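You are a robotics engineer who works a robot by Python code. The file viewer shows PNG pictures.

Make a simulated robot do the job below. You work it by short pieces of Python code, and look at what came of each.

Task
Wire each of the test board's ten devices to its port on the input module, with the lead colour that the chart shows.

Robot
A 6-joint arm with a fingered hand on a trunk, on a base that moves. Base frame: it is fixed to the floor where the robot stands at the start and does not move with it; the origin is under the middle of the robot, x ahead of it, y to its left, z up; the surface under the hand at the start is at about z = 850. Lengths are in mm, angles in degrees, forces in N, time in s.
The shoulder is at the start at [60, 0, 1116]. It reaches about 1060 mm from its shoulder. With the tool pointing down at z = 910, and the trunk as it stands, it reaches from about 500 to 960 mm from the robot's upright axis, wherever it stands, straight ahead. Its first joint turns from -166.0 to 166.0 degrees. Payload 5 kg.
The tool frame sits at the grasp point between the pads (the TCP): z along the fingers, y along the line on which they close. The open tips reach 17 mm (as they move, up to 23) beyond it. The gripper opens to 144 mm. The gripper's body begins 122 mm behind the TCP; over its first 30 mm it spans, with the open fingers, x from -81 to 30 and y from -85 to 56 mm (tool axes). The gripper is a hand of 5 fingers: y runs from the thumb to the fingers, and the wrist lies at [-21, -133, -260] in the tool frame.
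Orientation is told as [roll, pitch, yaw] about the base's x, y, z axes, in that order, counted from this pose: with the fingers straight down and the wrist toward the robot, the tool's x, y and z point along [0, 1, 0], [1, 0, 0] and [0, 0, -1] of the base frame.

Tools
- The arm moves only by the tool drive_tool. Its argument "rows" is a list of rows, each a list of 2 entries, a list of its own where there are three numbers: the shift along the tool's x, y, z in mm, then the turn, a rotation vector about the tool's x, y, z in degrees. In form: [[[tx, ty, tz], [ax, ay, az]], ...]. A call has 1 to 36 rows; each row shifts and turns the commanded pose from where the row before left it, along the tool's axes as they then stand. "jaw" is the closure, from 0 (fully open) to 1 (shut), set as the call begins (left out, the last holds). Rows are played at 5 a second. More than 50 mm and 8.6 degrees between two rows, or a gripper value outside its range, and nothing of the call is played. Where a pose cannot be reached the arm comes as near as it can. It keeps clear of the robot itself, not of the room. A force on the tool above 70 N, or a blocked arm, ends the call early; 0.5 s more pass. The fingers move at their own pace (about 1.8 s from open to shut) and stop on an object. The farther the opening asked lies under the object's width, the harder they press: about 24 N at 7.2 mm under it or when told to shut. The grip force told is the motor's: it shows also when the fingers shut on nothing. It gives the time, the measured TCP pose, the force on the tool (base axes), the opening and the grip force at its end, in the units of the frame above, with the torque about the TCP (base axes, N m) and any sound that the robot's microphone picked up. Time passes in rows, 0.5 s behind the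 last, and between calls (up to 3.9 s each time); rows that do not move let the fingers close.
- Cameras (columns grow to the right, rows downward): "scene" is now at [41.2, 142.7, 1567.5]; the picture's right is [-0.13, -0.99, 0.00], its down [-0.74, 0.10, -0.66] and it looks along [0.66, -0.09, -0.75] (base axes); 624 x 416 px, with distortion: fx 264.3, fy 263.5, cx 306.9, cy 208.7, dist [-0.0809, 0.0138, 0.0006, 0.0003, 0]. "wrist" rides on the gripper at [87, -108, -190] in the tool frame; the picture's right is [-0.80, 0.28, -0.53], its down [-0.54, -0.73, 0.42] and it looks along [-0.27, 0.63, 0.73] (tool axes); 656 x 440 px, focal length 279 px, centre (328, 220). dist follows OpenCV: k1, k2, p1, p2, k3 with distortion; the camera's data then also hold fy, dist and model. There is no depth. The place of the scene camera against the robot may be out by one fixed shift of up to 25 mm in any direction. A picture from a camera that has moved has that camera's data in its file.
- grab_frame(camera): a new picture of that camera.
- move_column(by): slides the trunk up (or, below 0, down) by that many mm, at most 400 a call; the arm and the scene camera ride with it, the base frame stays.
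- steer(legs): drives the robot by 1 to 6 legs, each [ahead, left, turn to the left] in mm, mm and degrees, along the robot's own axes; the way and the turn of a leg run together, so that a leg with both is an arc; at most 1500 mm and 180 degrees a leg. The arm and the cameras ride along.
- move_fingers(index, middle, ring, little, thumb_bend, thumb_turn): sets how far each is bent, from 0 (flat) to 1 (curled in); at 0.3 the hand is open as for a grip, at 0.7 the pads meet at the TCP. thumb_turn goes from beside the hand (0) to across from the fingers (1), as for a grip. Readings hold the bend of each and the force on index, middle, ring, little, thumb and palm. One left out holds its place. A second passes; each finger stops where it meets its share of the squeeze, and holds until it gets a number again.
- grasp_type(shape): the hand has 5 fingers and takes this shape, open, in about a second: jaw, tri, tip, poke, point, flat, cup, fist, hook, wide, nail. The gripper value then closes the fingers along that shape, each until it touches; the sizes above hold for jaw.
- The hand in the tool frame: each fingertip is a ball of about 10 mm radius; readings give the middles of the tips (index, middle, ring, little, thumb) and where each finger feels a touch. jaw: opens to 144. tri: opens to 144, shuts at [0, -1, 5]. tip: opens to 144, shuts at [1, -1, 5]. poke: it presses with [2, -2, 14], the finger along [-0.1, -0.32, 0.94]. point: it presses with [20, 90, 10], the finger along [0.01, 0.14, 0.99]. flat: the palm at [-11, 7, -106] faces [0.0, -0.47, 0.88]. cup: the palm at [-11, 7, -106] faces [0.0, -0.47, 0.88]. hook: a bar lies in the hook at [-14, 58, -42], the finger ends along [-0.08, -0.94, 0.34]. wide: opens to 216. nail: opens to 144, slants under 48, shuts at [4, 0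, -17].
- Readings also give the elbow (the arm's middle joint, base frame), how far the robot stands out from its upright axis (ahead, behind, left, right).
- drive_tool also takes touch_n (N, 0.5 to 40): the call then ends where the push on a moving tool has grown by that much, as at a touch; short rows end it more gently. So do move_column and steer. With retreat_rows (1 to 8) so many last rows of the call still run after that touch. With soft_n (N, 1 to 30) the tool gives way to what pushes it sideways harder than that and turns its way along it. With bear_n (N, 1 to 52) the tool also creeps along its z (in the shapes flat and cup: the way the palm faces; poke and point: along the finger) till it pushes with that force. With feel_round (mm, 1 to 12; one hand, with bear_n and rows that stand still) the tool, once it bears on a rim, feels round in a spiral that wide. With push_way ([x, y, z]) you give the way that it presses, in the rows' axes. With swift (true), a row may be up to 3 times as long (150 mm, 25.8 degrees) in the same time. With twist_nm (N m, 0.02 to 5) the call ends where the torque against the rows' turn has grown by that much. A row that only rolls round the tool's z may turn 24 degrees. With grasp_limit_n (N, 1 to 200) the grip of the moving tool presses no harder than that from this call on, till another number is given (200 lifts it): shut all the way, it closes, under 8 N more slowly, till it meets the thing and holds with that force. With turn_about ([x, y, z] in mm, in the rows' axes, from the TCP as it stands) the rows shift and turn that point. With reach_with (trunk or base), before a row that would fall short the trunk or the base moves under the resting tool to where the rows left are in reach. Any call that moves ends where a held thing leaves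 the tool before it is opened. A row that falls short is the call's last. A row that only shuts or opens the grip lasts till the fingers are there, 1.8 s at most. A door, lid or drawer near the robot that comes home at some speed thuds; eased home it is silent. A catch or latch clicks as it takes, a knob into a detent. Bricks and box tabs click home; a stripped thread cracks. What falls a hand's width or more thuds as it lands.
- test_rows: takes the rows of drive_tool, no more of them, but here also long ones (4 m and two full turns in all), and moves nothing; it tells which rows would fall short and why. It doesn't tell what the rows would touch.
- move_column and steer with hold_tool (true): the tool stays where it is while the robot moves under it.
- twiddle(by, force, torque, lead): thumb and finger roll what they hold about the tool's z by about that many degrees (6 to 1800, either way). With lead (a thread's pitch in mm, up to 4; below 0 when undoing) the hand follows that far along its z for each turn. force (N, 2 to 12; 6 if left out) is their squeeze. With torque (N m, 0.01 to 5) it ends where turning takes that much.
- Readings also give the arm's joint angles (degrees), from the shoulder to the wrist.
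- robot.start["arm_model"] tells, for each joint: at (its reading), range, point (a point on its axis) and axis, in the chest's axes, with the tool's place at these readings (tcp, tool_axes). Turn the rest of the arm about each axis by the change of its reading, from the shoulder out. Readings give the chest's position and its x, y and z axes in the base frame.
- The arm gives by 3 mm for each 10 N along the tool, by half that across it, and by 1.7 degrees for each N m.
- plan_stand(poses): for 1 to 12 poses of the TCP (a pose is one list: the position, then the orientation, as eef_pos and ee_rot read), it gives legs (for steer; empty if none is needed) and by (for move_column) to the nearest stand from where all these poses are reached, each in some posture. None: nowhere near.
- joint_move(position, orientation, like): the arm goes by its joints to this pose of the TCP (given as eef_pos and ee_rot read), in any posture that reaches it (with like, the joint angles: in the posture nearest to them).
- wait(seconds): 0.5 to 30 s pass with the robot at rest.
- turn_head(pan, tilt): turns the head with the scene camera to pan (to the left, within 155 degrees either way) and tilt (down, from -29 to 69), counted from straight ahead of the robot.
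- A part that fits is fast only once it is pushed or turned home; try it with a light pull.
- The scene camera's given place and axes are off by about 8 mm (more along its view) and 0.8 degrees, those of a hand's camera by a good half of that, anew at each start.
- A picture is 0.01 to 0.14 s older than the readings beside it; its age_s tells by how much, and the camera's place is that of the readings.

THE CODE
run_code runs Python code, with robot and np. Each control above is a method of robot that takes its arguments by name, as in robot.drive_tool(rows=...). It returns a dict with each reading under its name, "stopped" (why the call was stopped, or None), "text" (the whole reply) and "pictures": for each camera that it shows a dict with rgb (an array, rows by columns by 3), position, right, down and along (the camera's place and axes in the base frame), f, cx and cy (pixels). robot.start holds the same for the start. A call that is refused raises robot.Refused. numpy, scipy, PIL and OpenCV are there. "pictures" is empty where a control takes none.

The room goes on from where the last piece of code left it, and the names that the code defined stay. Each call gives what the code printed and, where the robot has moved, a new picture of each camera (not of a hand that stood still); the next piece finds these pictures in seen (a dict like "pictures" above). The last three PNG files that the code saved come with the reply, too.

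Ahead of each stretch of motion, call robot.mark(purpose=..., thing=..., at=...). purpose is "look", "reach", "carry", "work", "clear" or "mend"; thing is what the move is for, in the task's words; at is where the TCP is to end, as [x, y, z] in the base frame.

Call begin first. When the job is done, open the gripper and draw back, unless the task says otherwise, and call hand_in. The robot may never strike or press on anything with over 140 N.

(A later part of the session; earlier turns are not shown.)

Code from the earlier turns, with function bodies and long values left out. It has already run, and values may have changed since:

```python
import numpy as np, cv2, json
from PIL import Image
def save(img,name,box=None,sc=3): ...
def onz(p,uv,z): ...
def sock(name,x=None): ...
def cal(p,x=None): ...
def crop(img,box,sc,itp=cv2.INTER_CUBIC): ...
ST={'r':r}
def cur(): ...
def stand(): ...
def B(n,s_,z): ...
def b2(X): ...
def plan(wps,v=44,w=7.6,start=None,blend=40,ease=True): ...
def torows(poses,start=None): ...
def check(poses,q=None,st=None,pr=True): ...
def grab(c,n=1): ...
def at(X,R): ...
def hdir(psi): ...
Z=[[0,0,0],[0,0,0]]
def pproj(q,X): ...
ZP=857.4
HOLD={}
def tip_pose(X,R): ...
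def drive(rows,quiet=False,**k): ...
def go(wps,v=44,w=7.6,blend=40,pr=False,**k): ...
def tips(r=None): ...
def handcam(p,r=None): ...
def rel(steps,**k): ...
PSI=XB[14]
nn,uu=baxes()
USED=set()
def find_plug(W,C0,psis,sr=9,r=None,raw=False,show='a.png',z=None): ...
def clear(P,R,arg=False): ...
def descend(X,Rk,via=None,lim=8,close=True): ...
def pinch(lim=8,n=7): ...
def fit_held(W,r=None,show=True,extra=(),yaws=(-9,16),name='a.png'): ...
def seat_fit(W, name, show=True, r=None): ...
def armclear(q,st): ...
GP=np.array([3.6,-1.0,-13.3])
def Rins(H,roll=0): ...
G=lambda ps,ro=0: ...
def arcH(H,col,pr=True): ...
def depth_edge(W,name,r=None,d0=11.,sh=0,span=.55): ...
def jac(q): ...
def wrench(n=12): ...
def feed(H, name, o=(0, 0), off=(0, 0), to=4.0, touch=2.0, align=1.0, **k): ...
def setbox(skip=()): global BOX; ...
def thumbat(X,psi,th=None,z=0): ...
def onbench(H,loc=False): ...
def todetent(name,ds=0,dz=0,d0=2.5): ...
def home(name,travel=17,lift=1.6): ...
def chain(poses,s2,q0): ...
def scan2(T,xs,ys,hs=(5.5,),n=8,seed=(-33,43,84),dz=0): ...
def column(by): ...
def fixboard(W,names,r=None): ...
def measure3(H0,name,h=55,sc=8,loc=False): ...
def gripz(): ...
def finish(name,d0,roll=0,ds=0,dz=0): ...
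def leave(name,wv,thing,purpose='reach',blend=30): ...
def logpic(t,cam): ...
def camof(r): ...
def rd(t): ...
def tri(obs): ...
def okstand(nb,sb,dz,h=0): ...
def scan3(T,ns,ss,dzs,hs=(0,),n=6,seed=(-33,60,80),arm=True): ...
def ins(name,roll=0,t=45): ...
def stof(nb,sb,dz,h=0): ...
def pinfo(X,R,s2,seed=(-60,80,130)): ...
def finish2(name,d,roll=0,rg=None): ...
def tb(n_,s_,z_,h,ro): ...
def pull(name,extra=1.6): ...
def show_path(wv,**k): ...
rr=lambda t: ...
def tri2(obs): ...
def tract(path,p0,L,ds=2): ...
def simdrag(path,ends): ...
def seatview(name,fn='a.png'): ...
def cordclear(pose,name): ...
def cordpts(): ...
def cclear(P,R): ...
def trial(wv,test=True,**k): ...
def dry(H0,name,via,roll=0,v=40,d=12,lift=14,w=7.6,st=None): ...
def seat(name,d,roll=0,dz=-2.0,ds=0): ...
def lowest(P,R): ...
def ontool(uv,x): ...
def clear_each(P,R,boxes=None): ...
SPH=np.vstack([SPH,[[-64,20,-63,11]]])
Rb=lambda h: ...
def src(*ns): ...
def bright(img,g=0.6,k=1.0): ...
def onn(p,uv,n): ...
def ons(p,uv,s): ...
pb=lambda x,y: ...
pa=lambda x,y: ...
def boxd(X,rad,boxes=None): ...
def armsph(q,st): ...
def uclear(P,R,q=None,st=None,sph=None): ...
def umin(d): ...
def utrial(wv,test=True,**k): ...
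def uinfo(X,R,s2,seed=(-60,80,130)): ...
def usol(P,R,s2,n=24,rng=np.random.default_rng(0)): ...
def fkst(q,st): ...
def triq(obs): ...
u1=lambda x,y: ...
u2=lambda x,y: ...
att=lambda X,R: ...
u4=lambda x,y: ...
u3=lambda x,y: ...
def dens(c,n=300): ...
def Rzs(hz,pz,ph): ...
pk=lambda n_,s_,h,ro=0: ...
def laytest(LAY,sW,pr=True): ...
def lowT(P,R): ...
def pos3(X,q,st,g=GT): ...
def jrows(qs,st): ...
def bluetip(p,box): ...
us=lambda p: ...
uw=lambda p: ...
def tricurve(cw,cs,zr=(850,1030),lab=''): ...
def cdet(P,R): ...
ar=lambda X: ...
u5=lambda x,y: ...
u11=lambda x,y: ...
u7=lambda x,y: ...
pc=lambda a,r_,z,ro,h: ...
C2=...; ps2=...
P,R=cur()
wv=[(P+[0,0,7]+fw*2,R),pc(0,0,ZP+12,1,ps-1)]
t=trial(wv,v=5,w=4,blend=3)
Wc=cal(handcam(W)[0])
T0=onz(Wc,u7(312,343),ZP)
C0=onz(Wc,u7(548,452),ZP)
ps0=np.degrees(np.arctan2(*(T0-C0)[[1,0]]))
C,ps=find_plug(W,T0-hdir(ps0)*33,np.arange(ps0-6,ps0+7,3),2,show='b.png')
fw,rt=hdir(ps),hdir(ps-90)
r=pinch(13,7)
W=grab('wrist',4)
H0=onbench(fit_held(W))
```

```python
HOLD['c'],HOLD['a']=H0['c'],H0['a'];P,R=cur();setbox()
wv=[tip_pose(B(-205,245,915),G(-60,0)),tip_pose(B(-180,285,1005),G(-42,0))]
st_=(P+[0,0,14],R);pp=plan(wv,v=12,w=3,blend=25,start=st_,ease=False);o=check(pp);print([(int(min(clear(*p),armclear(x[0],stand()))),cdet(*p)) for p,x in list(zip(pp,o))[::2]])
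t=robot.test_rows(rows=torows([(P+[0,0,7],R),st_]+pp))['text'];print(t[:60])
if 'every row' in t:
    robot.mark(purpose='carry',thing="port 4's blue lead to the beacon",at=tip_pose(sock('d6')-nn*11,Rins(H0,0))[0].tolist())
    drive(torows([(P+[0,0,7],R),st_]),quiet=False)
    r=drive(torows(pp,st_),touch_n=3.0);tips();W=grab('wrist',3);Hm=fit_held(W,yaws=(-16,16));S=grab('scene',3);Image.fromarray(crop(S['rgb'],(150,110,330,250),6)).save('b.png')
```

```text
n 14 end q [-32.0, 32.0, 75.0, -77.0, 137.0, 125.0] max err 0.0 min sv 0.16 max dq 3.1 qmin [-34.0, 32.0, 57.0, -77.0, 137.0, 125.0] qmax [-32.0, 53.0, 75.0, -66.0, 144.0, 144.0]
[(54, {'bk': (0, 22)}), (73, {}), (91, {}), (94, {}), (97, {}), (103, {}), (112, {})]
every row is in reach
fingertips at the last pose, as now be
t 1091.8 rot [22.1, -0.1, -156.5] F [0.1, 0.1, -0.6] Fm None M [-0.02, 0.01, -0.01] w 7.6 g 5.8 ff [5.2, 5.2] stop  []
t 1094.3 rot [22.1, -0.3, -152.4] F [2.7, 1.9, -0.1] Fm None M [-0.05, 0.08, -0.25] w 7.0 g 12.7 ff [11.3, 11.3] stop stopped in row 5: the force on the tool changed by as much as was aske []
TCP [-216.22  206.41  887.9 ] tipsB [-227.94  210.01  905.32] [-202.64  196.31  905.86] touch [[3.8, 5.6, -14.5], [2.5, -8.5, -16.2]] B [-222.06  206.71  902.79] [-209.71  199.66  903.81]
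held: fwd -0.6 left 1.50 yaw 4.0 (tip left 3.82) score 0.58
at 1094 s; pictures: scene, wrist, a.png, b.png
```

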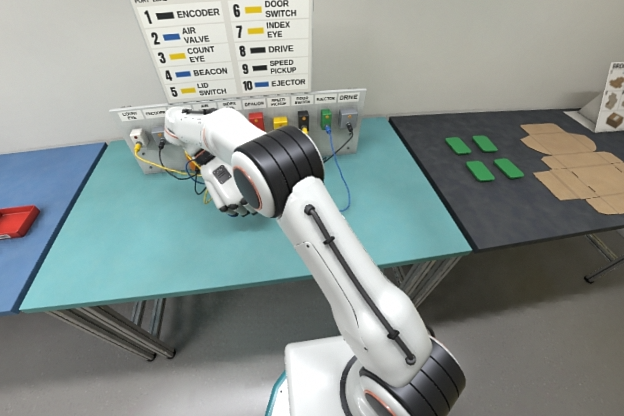

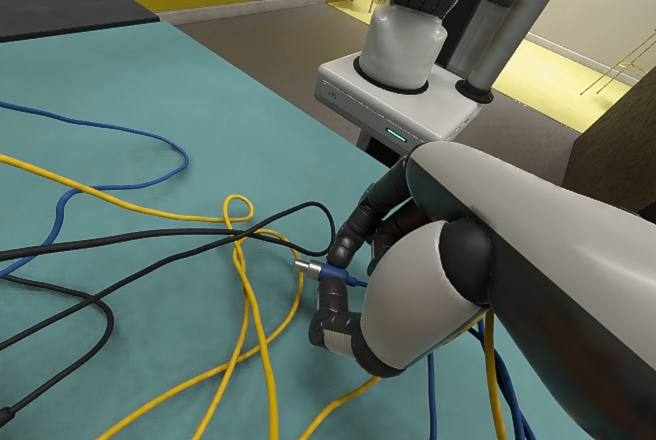

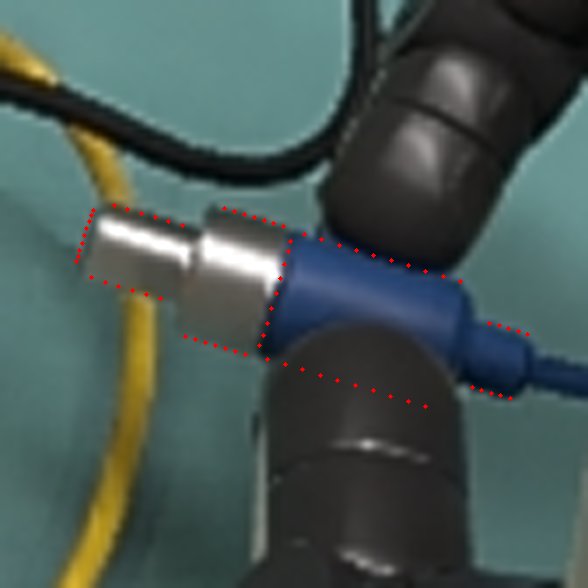

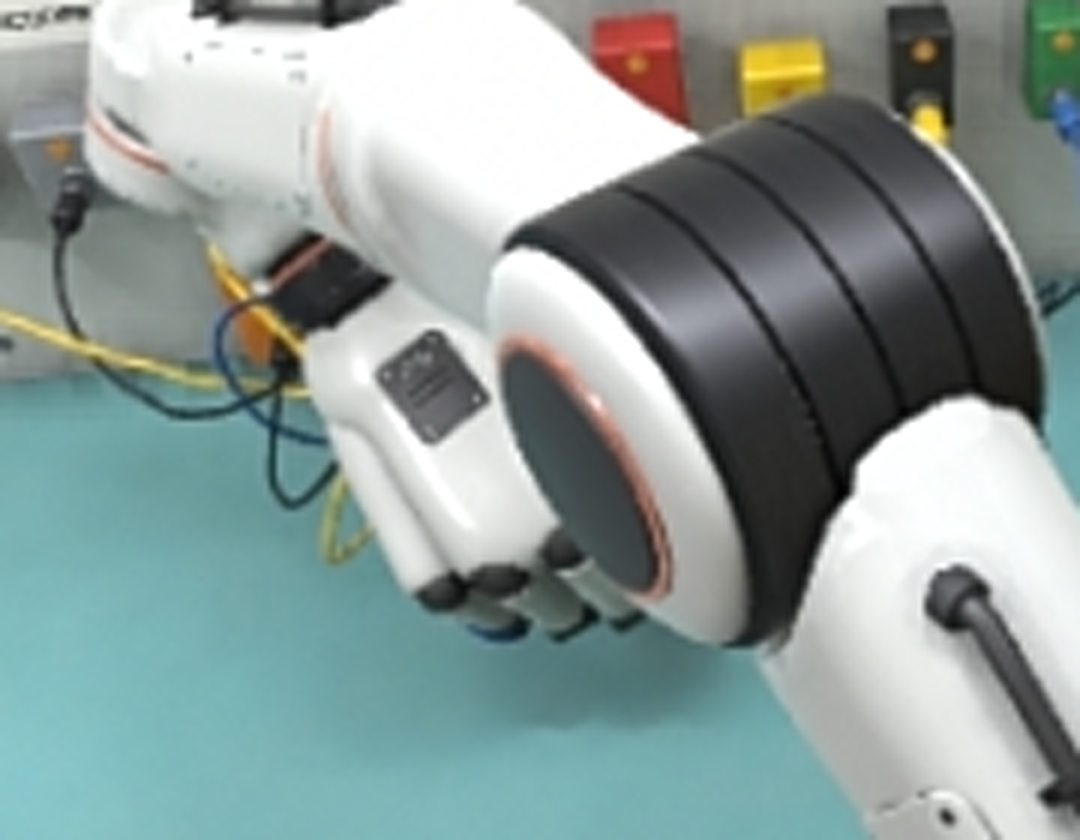

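```python
S=grab('scene',14);W=grab('wrist',6);Sc=cal(S)
box=(195,170,270,230);im=crop(bright(S['rgb'],.8,1.1),box,14);P,R=cur()
for i in (17,18,19,20,21,27):
    uv=(pproj(Sc,(P+R@SPH[i,:3])[None])[0]-box[:2]+.5)*14;cv2.putText(im,str(i),tuple(int(v) for v in uv),0,.5,(255,0,0),1)
Image.fromarray(im).save('a.png');Image.fromarray(crop(bright(W['rgb'],.8,1.3),(300,230,600,440),4)).save('b.png')
print([(i,np.round(b2(P+R@SPH[i,:3])).tolist()) for i in(15,16,18,19,20,21,27)])
F,M=wrench(6);print(F,M);u_=F/np.linalg.norm(F);r0=np.cross(F,M)/(F@F);print('line of action',[np.round(b2(P+r0+u_*t)).tolist() for t in(-30,0,30,150)],'in tool',[np.round(R.T@(r0+u_*t)).tolist() for t in(-40,-20,0,20,40)])
```

```text
[(15, [-252.0, 185.0, 934.0]), (16, [-225.0, 176.0, 931.0]), (18, [-258.0, 162.0, 934.0]), (19, [-281.0, 166.0, 944.0]), (20, [-260.0, 139.0, 937.0]), (21, [-284.0, 141.0, 945.0]), (27, [-266.0, 137.0, 922.0])]
Fn series [3.0, 3.3, 3.3, 2.9, 2.6, 2.8]
[ 2.81  1.82 -0.2 ] [ -61.67   98.33 -310.  ]
line of action [[-284.0, 138.0, 924.0], [-257.0, 124.0, 922.0], [-231.0, 110.0, 921.0], [-124.0, 54.0, 913.0]] in tool [[-68.0, 46.0, -67.0], [-70.0, 27.0, -67.0], [-72.0, 7.0, -67.0], [-74.0, -13.0, -66.0], [-77.0, -33.0, -66.0]]
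at 1097 s; pictures: scene, wrist, a.png, b.png
```

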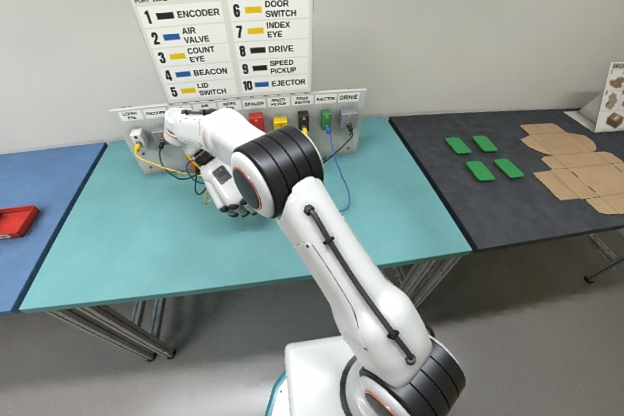

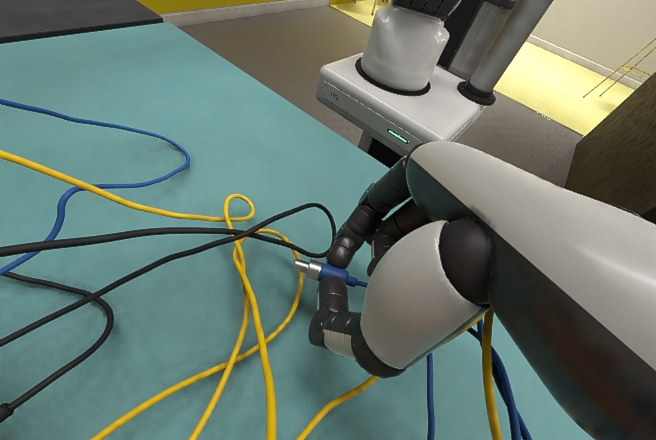

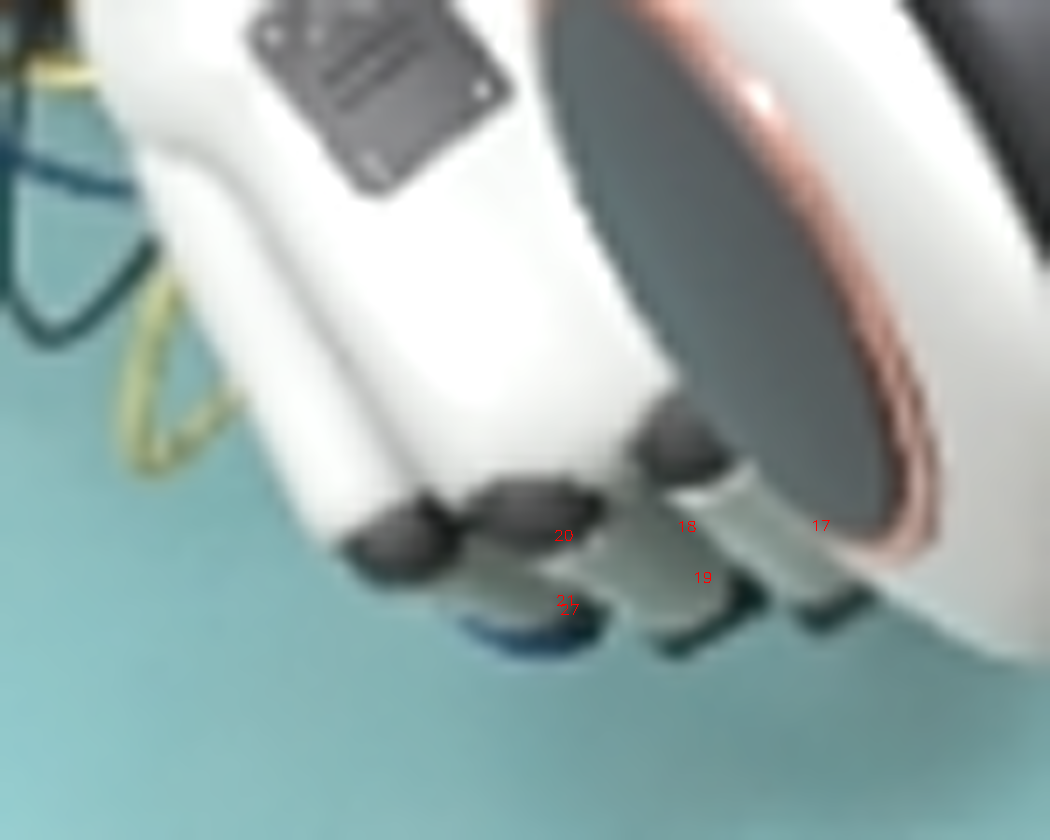

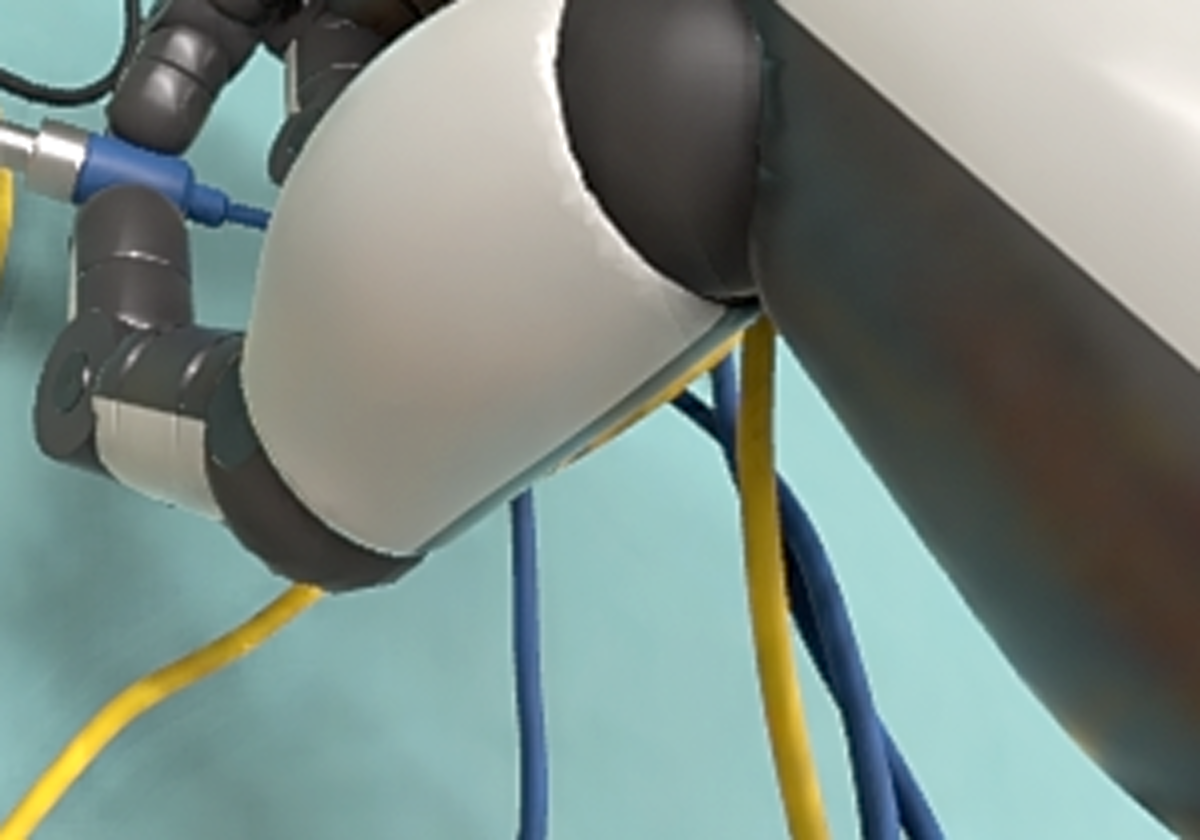

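```python
P,R=cur();g0=b2(P+R@GP);print(g0)
wv=[at(B(-206,187,915),G(-62,0)),at(B(-200,181,945),G(-61,0)),at(B(-200,184,985),G(-56,0))]
pp=plan(wv,v=13,w=3,blend=15);o=check(pp);print([(int(min(clear(*p),armclear(x[0],stand()))),cdet(*p)) for p,x in list(zip(pp,o))[::2]])
t=robot.test_rows(rows=torows(pp))['text'];print(t[:60])
if 'every row' in t:
    robot.mark(purpose='mend',thing='slip a cord off the little finger',at=wv[-1][0].tolist())
    r=drive(torows(pp));tips();W=grab('wrist',3);Hm=fit_held(W,yaws=(-16,16));S=grab('scene',6);Image.fromarray(crop(S['rgb'],(160,120,300,240),8)).save('b.png')
```

```text
[-217.57  204.78  901.87]
n 9 end q [-61.0, 118.0, 2.0, -138.0, 132.0, -172.0] max err 2.0092 min sv 0.06 max dq 287.2 qmin [-61.0, 48.0, 2.0, -138.0, 132.0, -172.0] qmax [-34.0, 118.0, 62.0, -68.0, 164.0, 141.0]
[(79, {}), (75, {}), (71, {}), (76, {}), (0, {})]
every row is in reach
fingertips at the last pose, as now be
t 1099.7 rot [22.1, 0.8, -145.6] F [0.8, 0.4, -1.6] Fm None M [-0.05, 0.06, -0.07] w 6.2 g 9.5 ff [6.6, 6.5] stop  []
TCP [-199.53  186.88  970.  ] tipsB [-211.59  192.38  985.69] [-186.85  175.39  987.22] touch [[4.5, 5.3, -14.4], [2.5, -7.9, -15.2]] B [-204.95  188.46  984.96] [-194.46  180.17  985.13]
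held: fwd -0.4 left 1.79 yaw 3.7 (tip left 3.94) score 0.60
at 1100 s; pictures: scene, wrist, a.png, b.png
```

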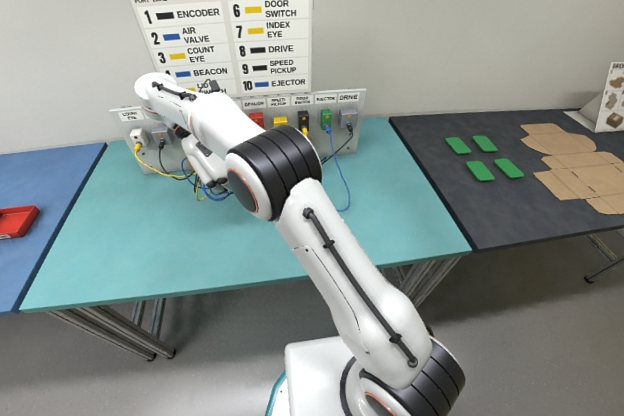

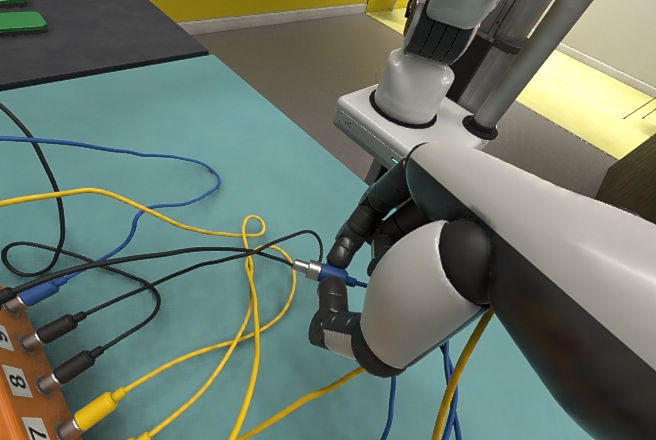

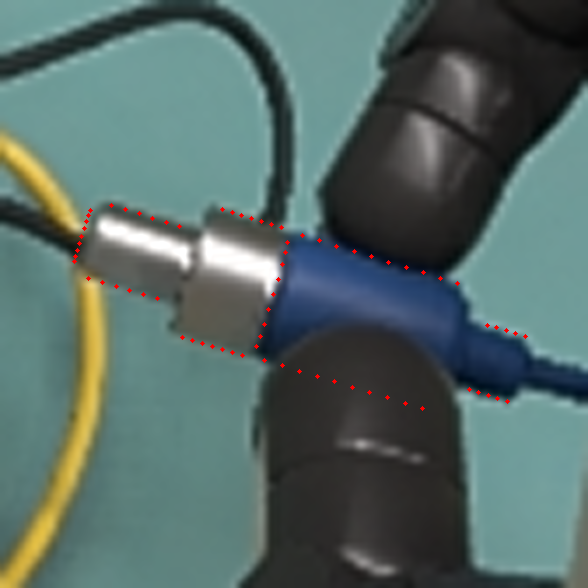

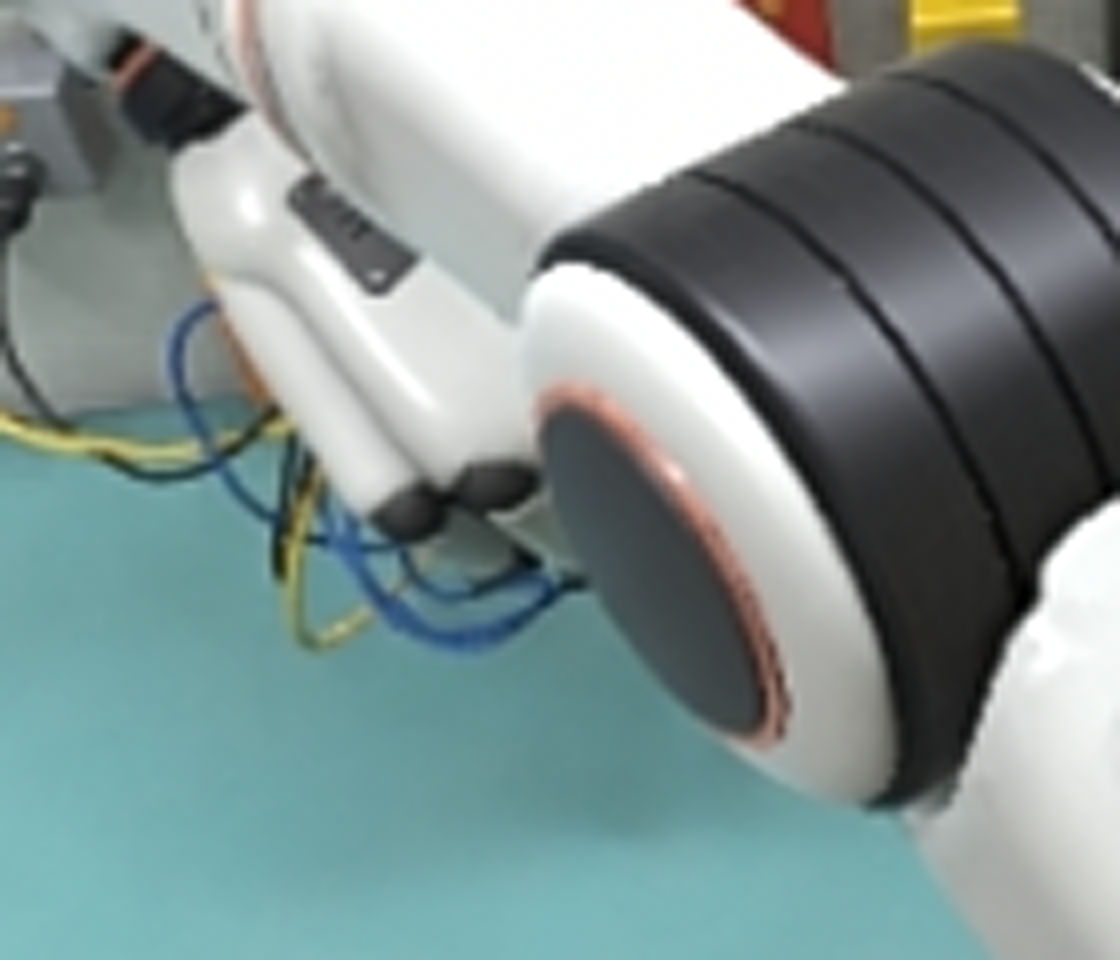

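```python
print(ST['r']['joint angles']);P,R=cur()
F,M=wrench(10);print(F,M);u_=F/np.linalg.norm(F);r0=np.cross(F,M)/(F@F);print('line of action',[np.round(b2(P+r0+u_*t)).tolist() for t in(-30,0,30,100)],'in tool',[np.round(R.T@(r0+u_*t)).tolist() for t in(-60,-40,-20,0,20,40)])
S=grab('scene',14);W=grab('wrist',6);Sc=cal(S);box=(180,160,245,215);im=crop(bright(S['rgb'],.8,1.1),box,16)
for i in (18,19,20,21,27):
    uv=(pproj(Sc,(P+R@SPH[i,:3])[None])[0]-box[:2]+.5)*16;cv2.putText(im,str(i),tuple(int(v) for v in uv),0,.5,(255,0,0),1)
uv=(pproj(Sc,(P+R@(Hm['c']-22*Hm['a']))[None])[0]-box[:2]+.5)*16;cv2.putText(im,'x',tuple(int(v) for v in uv),0,.7,(255,0,255),2)
Image.fromarray(im).save('a.png');Image.fromarray(crop(bright(W['rgb'],.8,1.3),(300,230,600,440),4)).save('b.png')
```

```text
[-35.4, 46.2, 0.0, 54.1, -90.6, 164.4, 115.7]
Fn series [0.9, 0.8, 0.7, 0.9, 0.9, 1.2, 1.0, 1.0, 0.7, 1.0]
[ 0.94 -0.17 -0.94] [-60.  32. -61.]
line of action [[-192.0, 120.0, 1002.0], [-171.0, 126.0, 981.0], [-151.0, 131.0, 960.0], [-102.0, 145.0, 911.0]] in tool [[-45.0, -24.0, -75.0], [-41.0, -34.0, -58.0], [-37.0, -44.0, -41.0], [-33.0, -54.0, -25.0], [-29.0, -64.0, -8.0], [-25.0, -74.0, 9.0]]
at 1105 s; pictures: scene, wrist, a.png, b.png
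```

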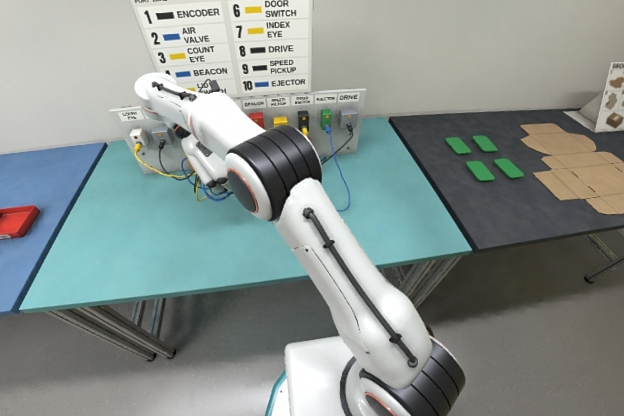

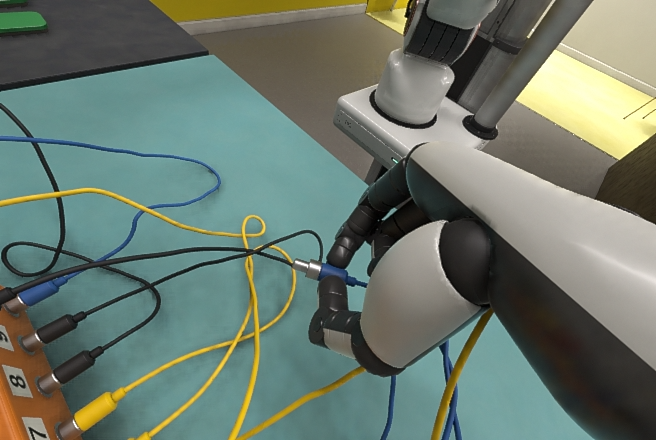

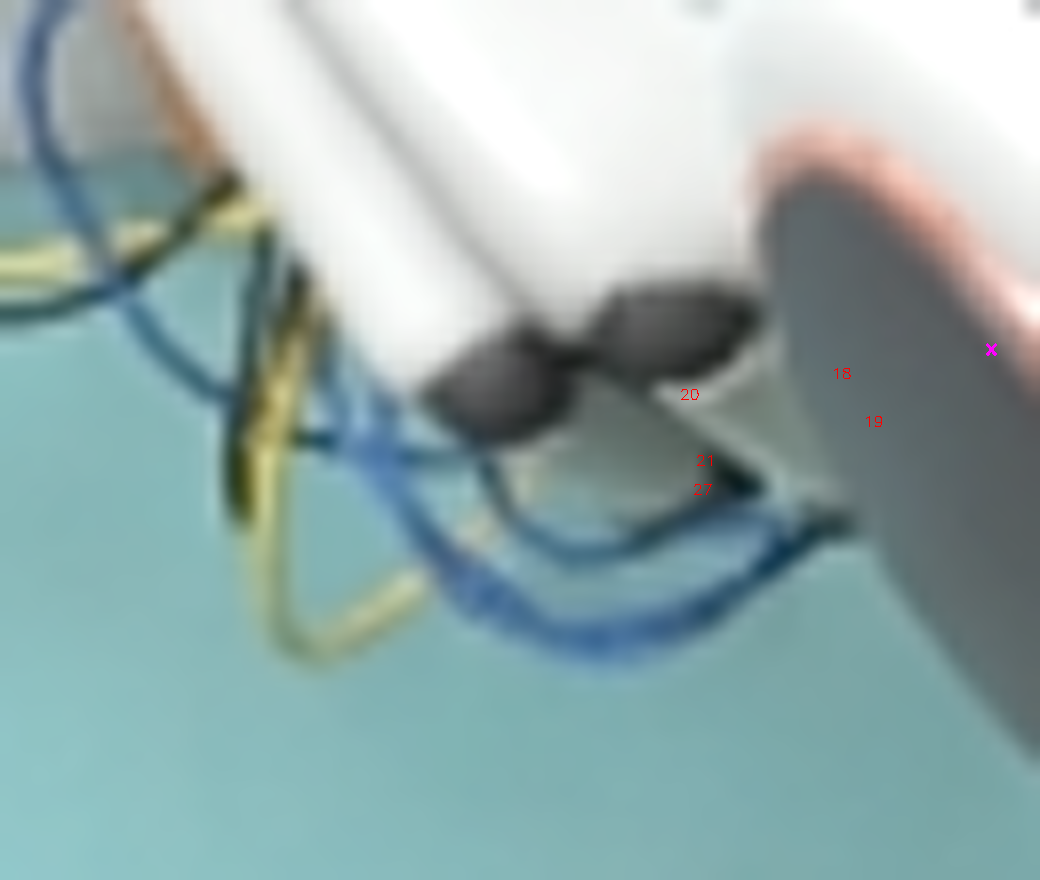

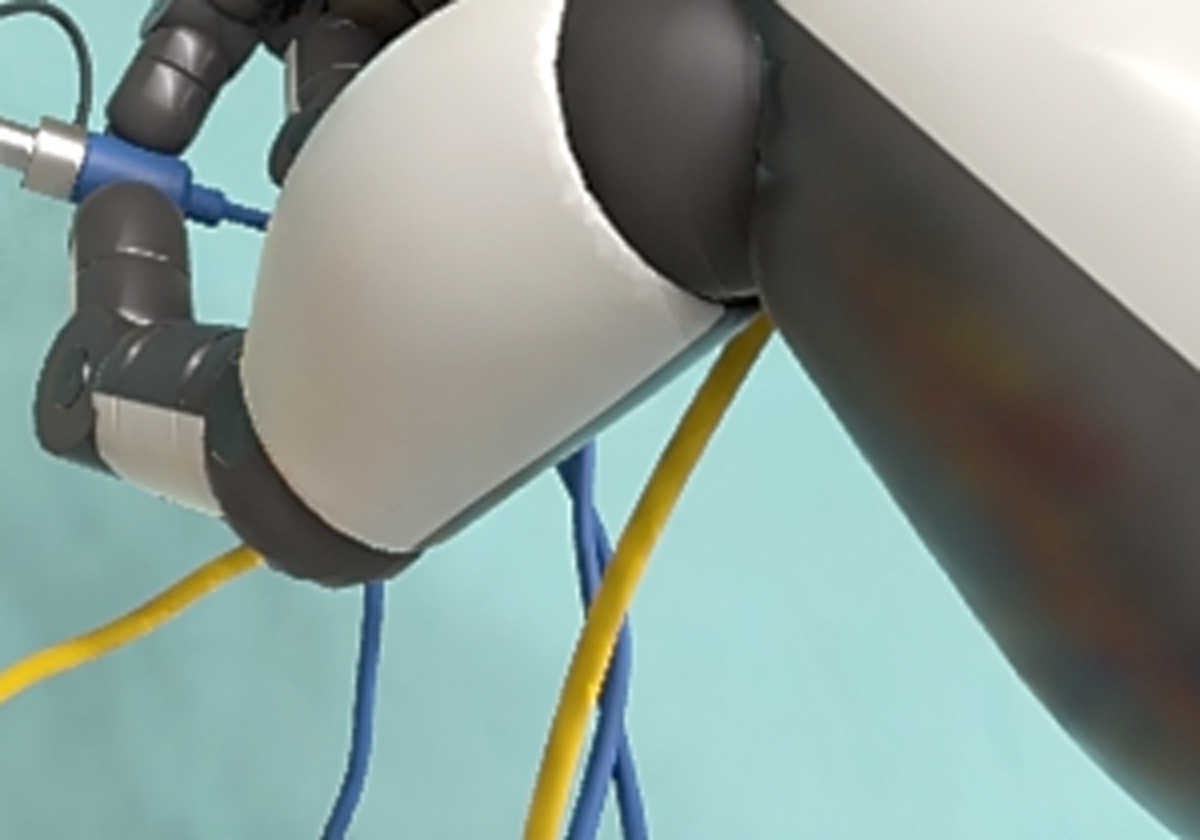

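```python
HK=np.array([-52,-8,-84.]);HOLD['c'],HOLD['a']=H0['c'],H0['a'];Ri=Rins(H0,0);S_=sock('d6')
def hookd(P,R): h=b2(P+R@HK);return int(np.linalg.norm(h-[-55,160,895])),int(np.linalg.norm(h-[-110,45,950]))
P,R=cur();print('now',hookd(P,R))
wv=[at(B(-165,200,985),G(-42,0)),at(B(-118,213,1004),G(-16,0)),tip_pose(S_-nn*42+[0,0,4],Ri),tip_pose(S_-nn*22,Ri)]
pp=plan(wv,v=14,w=5,blend=25);o=check(pp)
for p,x in zip(pp,o): print(np.round(b2(p[0]+p[1]@GP)).astype(int),hookd(*p),int(min(clear(*p),armclear(x[0],stand()))),cdet(*p),np.round(x[0][4:]))
pe=tip_pose(S_+nn*11.4,Ri);print('end',hookd(*pe),clear(*pe,arg=True))
print(robot.test_rows(rows=torows(pp))['text'][:60])
```

```text
now (226, 160)
n 14 end q [-32.0, 36.0, 69.0, -73.0, 101.0, 109.0] max err 0.0 min sv 0.09 max dq 5.6 qmin [-36.0, 33.0, 54.0, -90.0, 101.0, 109.0] qmax [-32.0, 46.0, 73.0, -73.0, 162.0, 116.0]
[-193  188  984] (222, 159) 77 {} [-90. 162. 116.]
[-180  194  984] (216, 159) 69 {} [-88. 156. 115.]
[-168  199  985] (210, 159) 62 {} [-87. 151. 115.]
[-158  202  988] (207, 162) 57 {} [-85. 145. 115.]
[-149  204  992] (206, 166) 55 {} [-83. 140. 115.]
[-140  207  995] (205, 170) 52 {} [-81. 134. 115.]
[-131  209  999] (204, 175) 48 {} [-80. 129. 114.]
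[-122  212 1002] (204, 180) 44 {} [-79. 124. 114.]
[-111  214 1004] (201, 184) 39 {} [-77. 118. 113.]
[ -99  215 1004] (196, 186) 32 {} [-76. 112. 112.]
[ -87  216 1004] (191, 189) 26 {} [-75. 107. 112.]
[ -74  217 1003] (186, 192) 21 {} [-73. 102. 111.]
[ -61  218 1001] (178, 189) 13 {} [-73. 101. 109.]
[ -55  218 1000] (174, 188) 11 {} [-73. 101. 109.]
end (162, 187) (4.7, (np.int64(21), np.int64(1)))
every row is in reach
fingertips at the last pose, as now be
at 1105 s; pictures: scene, wrist
```

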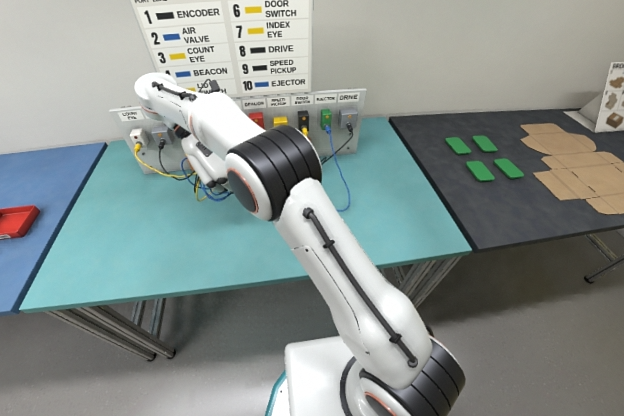

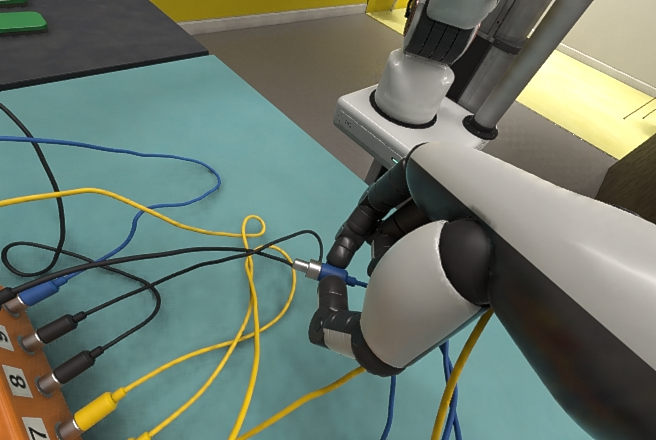

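```python
robot.mark(purpose='carry',thing="port 4's blue lead to the beacon",at=pp[-1][0].tolist())
r=drive(torows(pp),touch_n=3.0);tips();H1=measure3(H0,'d6');print('reading-aim',np.round(b2(cur()[0])-b2(pp[-1][0]),2));W=H1['W']
for nm in('d7','d5'):
    print(nm,depth_edge(W,nm),end=' ');seat_fit(W,nm,show=False)
arcH(H1,'b');arcH(H0,'b')
```

```text
t 1111.7 rot [21.7, 0.1, -88.1] F [0.3, -0.2, -0.3] Fm None M [0.01, 0.03, -0.04] w 5.8 g 6.2 ff [7.0, 7.1] stop  []
TCP [-51.9  218.23 986.2 ] tipsB [ -54.    231.05 1001.69] [ -54.3   200.68 1003.26] touch [[3.1, 4.6, -12.8], [1.8, -8.4, -14.8]] B [-54.03 222.73 999.23] [ -55.2   209.64 1000.63]
held: fwd -0.4 left 2.77 yaw 2.4 (tip left 4.13) score 0.57
dv -2.74 pit 0.45 tip [-21.04  -0.59  -3.57] w 5.8
reading-aim [ 1.06 -0.48  0.05]
d7 11.6 seat: depth 0.9 nose-left -10.3 shift 3.2 score 0.37
d5 11.7 seat: depth 12.1 nose-left 0.1 shift -1.4 score 0.70
t0 22.25 toward-cam 4.8 deg, in-image -1.5 deg, rms 0.083
t0 22.08 toward-cam 4.9 deg, in-image -1.8 deg, rms 0.054
at 1112 s; pictures: scene, wrist, a.png
```

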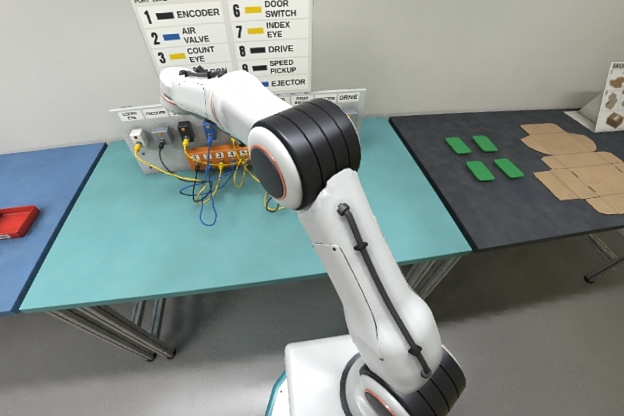

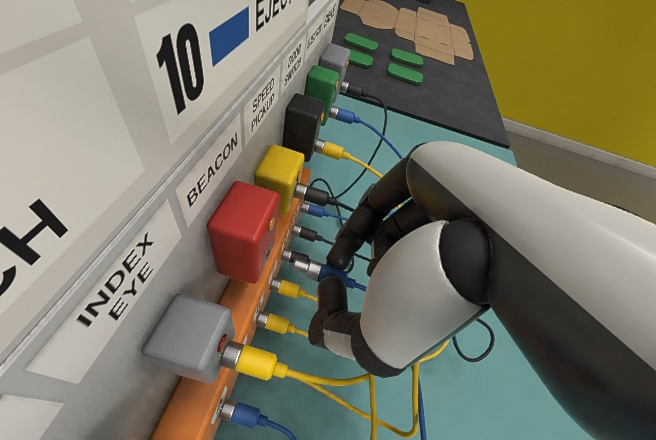

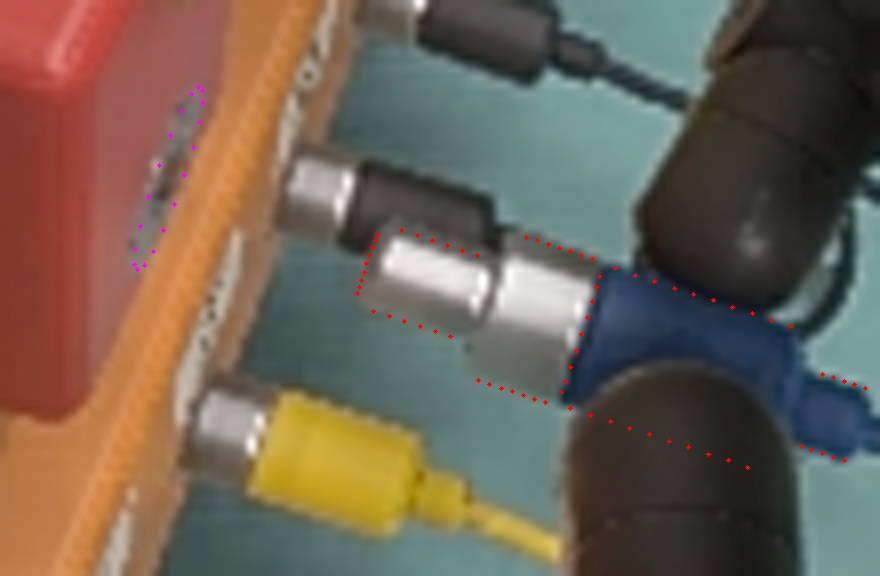

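```python
d=feed(H1,'d6',o=(-0.24,0.8),off=(-0.3,-0.7),to=5.0,touch=2.6);print(ST['r'].get('heard'))
```

```text
t 1115.2 rot [21.7, -0.2, -87.1] F [-0.9, 1.1, -1.0] Fm None M [0.0, 0.02, -0.01] w 5.4 g 9.2 ff [8.3, 9.5] stop stopped in row 13: the force on the tool changed by as much as was ask []
rows 13 tip [ 3.33 -0.75  1.22] edge depth 2.7
TCP [-27.49 219.2  990.8 ] tipsB [ -29.06  230.69 1006.55] [ -31.82  202.34 1008.54] touch [[0.7, 5.6, -9.9], [1.1, -8.6, -10.0]] B [ -30.73  224.63 1000.28] [ -29.8   210.46 1000.47]
held: fwd -1.2 left 3.47 yaw 1.6 (tip left 4.39) score 0.55
None
at 1115 s; pictures: scene, wrist, a.png
```

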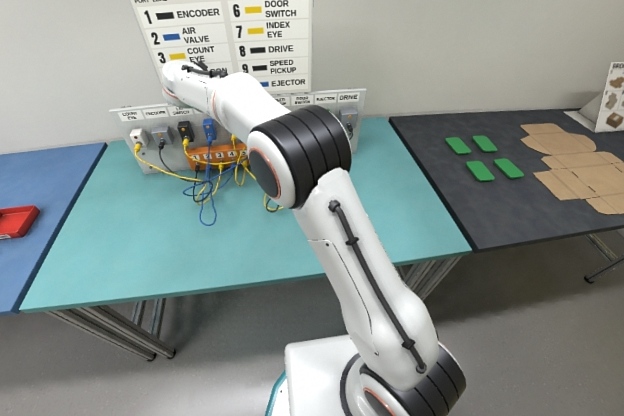

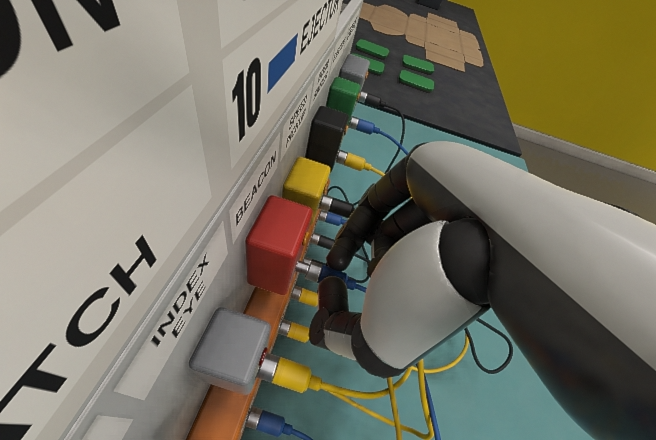

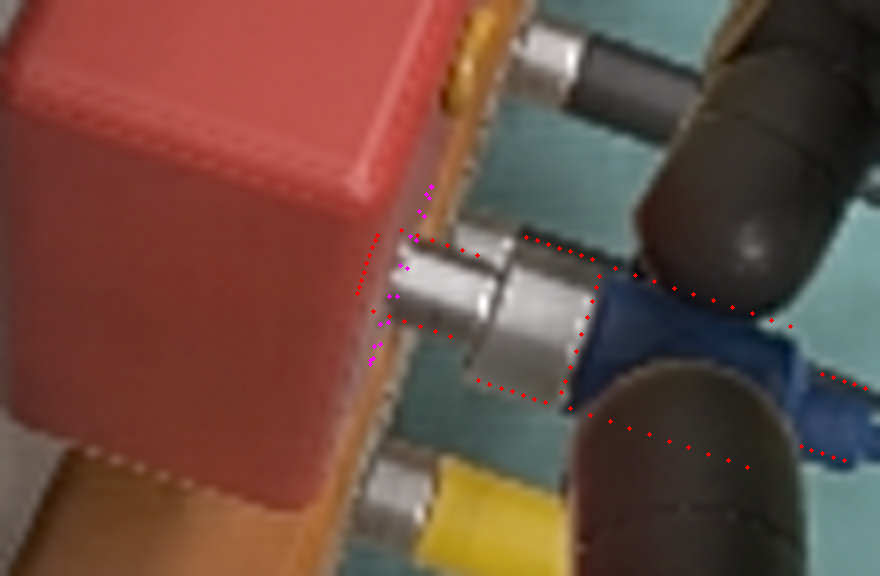

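```python
r=rel([(1.2,-.1,-.35)]*3+[(0,0,0)]*2,touch_n=6);W=grab('wrist',2);d=depth_edge(W,'d6',d0=4.5);print('edge',d);seat_fit(W,'d6');tips()
for ro in(-2,0,2):
    Rk=G(PSI-2.5,ro);print(ro,clear(*at(sock('d6')+nn*(d-36)+[0,0,-2],Rk),arg=True),clear(*at(sock('d6')+nn*(11.4-36+2)+[0,0,-.5],Rk),arg=True))
```

```text
t 1116.5 rot [21.7, -0.1, -87.1] F [-3.9, -0.3, 0.5] Fm [-3.93, 0.65, 0.04] M [-0.03, -0.03, -0.01] w 4.8 g 12.9 ff [12.2, 12.8] stop  []
edge 6.0
seat: depth 5.9 nose-left -2.8 shift -0.2 score 0.42
TCP [-24.28 218.19 989.4 ] tipsB [ -25.86  229.71 1005.13] [ -27.78  201.4  1006.96] touch [[1.0, 5.1, -8.4], [1.1, -7.4, -8.9]] B [-26.67 223.18 997.58] [-26.23 210.69 998.06]
-2 (4.5, (np.int64(19), np.int64(4))) (4.8, (np.int64(19), np.int64(4)))
0 (5.3, (np.int64(19), np.int64(4))) (5.3, (np.int64(21), np.int64(1)))
2 (4.9, (np.int64(21), np.int64(1))) (4.4, (np.int64(21), np.int64(1)))
at 1117 s; pictures: scene, wrist, a.png
```

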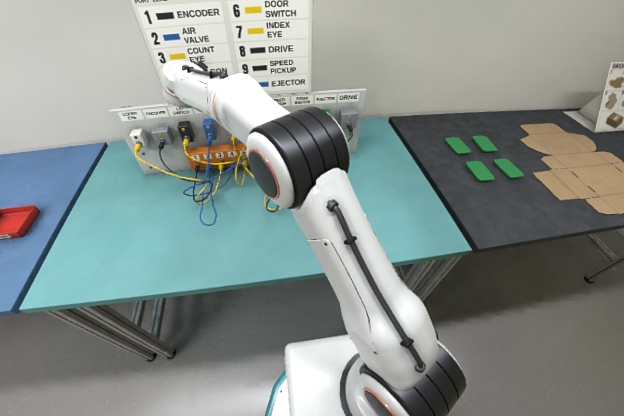

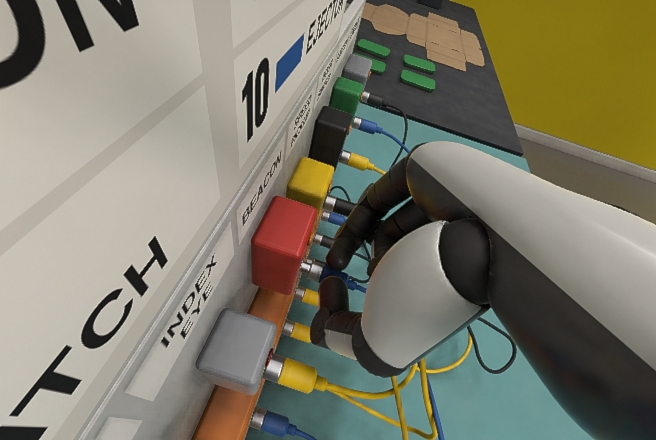

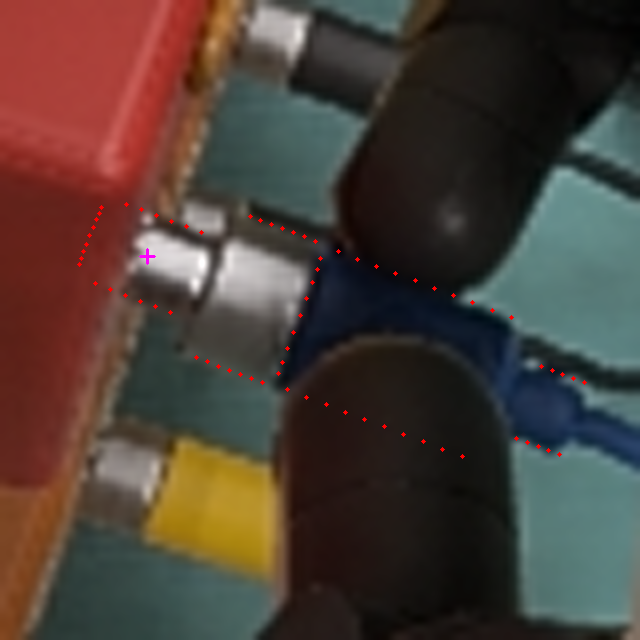

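```python
seat('d6',5.6,0,dz=-2.8);print(USED,len(USED))
```

```text
shift [-5.44 -0.5  -5.31]
GP off [-30.55  -0.67  -2.82]
depth 4.9
t 1121.9 rot [22.1, -0.1, -87.1] F [-0.3, -0.2, 1.0] Fm [-0.16, 0.02, 0.0] M [0.02, 0.03, -0.08] w 7.7 g 23.3 ff [20.5, 20.2] stop  []
TCP [-29.01 217.25 983.8 ] tipsB [ -30.85  228.75 1000.43] [ -31.62  200.79 1001.75] touch [[4.3, 5.9, -15.2], [2.3, -9.0, -16.6]] B [-31.   223.04 999.51] [ -32.74  208.05 1000.03]
t 1123.9 rot [22.4, 0.1, -87.5] F [-19.0, -4.5, 1.0] Fm [-18.96, -4.45, 0.67] M [0.09, -0.27, -0.06] w 8.1 g 23.7 ff [23.6, 20.8] stop  [('heard', 'snap')]
TCP [-19.64 217.92 985.9 ] tipsB [ -21.42  230.78 1002.82] [ -25.85  201.73 1003.7 ] touch [[3.9, 5.7, -16.4], [0.3, -8.3, -17.7]] B [ -22.56  223.51 1002.54] [ -25.69  209.34 1002.39]
edge depth 11.4
seat: depth 11.3 nose-left -0.3 shift 0.1 score 0.46
t 1125.2 rot [21.9, -0.1, -87.3] F [6.4, 0.1, 0.3] Fm [5.48, 0.77, 0.93] M [-0.03, 0.09, 0.02] w 7.7 g 23.9 ff [20.8, 20.6] stop  []
pull 5.5 N, edge depth 12.7
{'d1', 'p10', 'd3', 'd8', 'd9', 'p8', 'p5', 'p6', 'd4', 'd7', 'p3', 'd6', 'p7', 'd2', 'p4', 'p2', 'd5', 'd10', 'p1', 'p9'} 20
at 1125 s; pictures: scene, wrist, a.png
```

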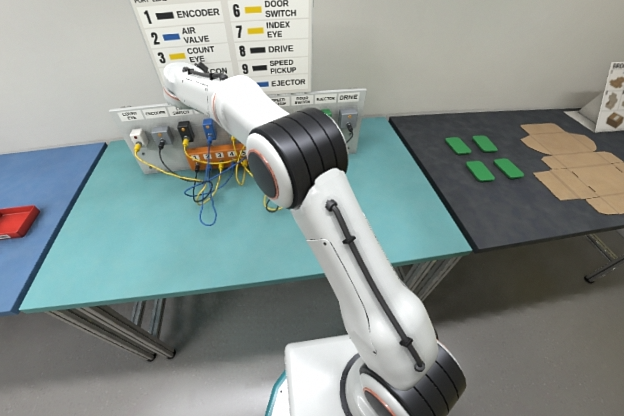

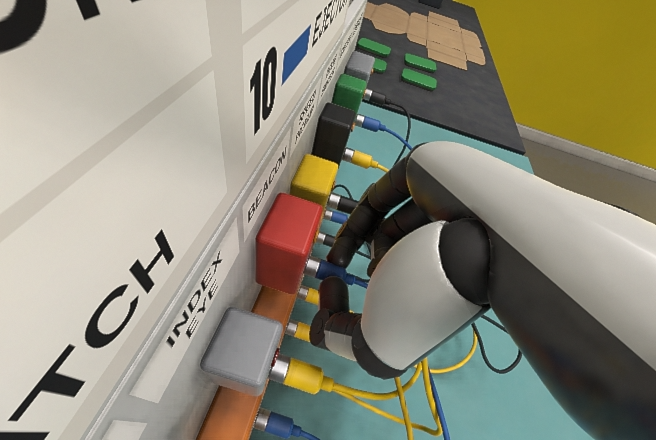

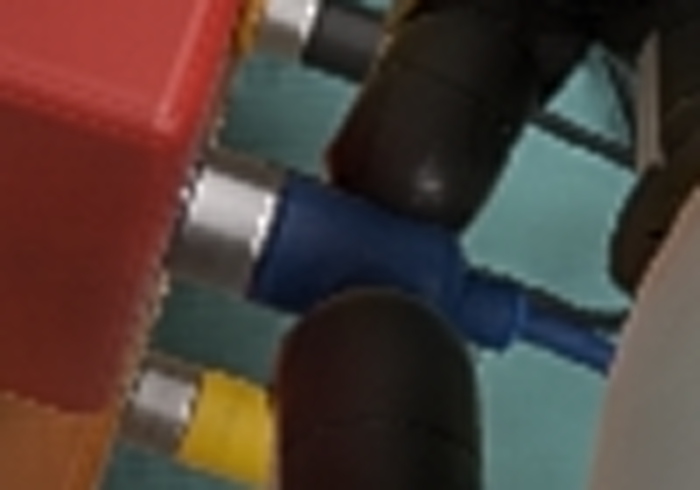

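```python
P,R=cur();setbox(['d6']);wv=[(P+[0,0,18]-nn*8,R),at(B(-82,217,1040),R)];pp=plan(wv,v=14,blend=12);print([(int(clear(*p)),hookd(*p)) for p in pp])
robot.mark(purpose='clear',thing='plug seated in the beacon',at=wv[-1][0].tolist())
drive([Z,Z],jaw=0.82,quiet=True);setbox();r=drive(torows(pp),touch_n=5)
P,R=cur();print(b2(P+R@GP),[np.round(b2(P+R@np.array(x))).tolist() for x in([9,82,5],[-16,82,6],[-39,83,0],[-61,80,-27],[0,-83,3])])
if not r['stopped']:
    r=robot.grasp_type(shape='jaw');ST['r']=r;print(r['force'],r['moment'],r['bend'],r['finger forces'],r.get('heard'))
W=grab('wrist',3);S=grab('scene',4);save(W['rgb'],'a.png',sc=2)
```

```text
[(7, (168, 189)), (14, (180, 195)), (22, (189, 199)), (30, (198, 203)), (36, (207, 208)), (45, (217, 213)), (49, (221, 216))]
t 1131.3 rot [22.0, -0.1, -87.3] F [-0.7, -0.3, -1.0] Fm None M [-0.06, -0.01, 0.0] w 27.5 g 0.0 ff [0.0, 0.0] stop  []
[ -85.72  215.83 1040.48] [[-78.0, 299.0, 1026.0], [-100.0, 298.0, 1015.0], [-124.0, 298.0, 1012.0], [-154.0, 294.0, 1029.0], [-79.0, 134.0, 1024.0]]
[0.3, 0.3, -0.5] [0.0, -0.01, 0.03] [0.33, 0.32, 0.37, 0.39, 0.33, 0.98] [0.0, 0.0, 0.0, 0.0, 0.0, 0.1] None
at 1132 s; pictures: scene, wrist, a.png
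```

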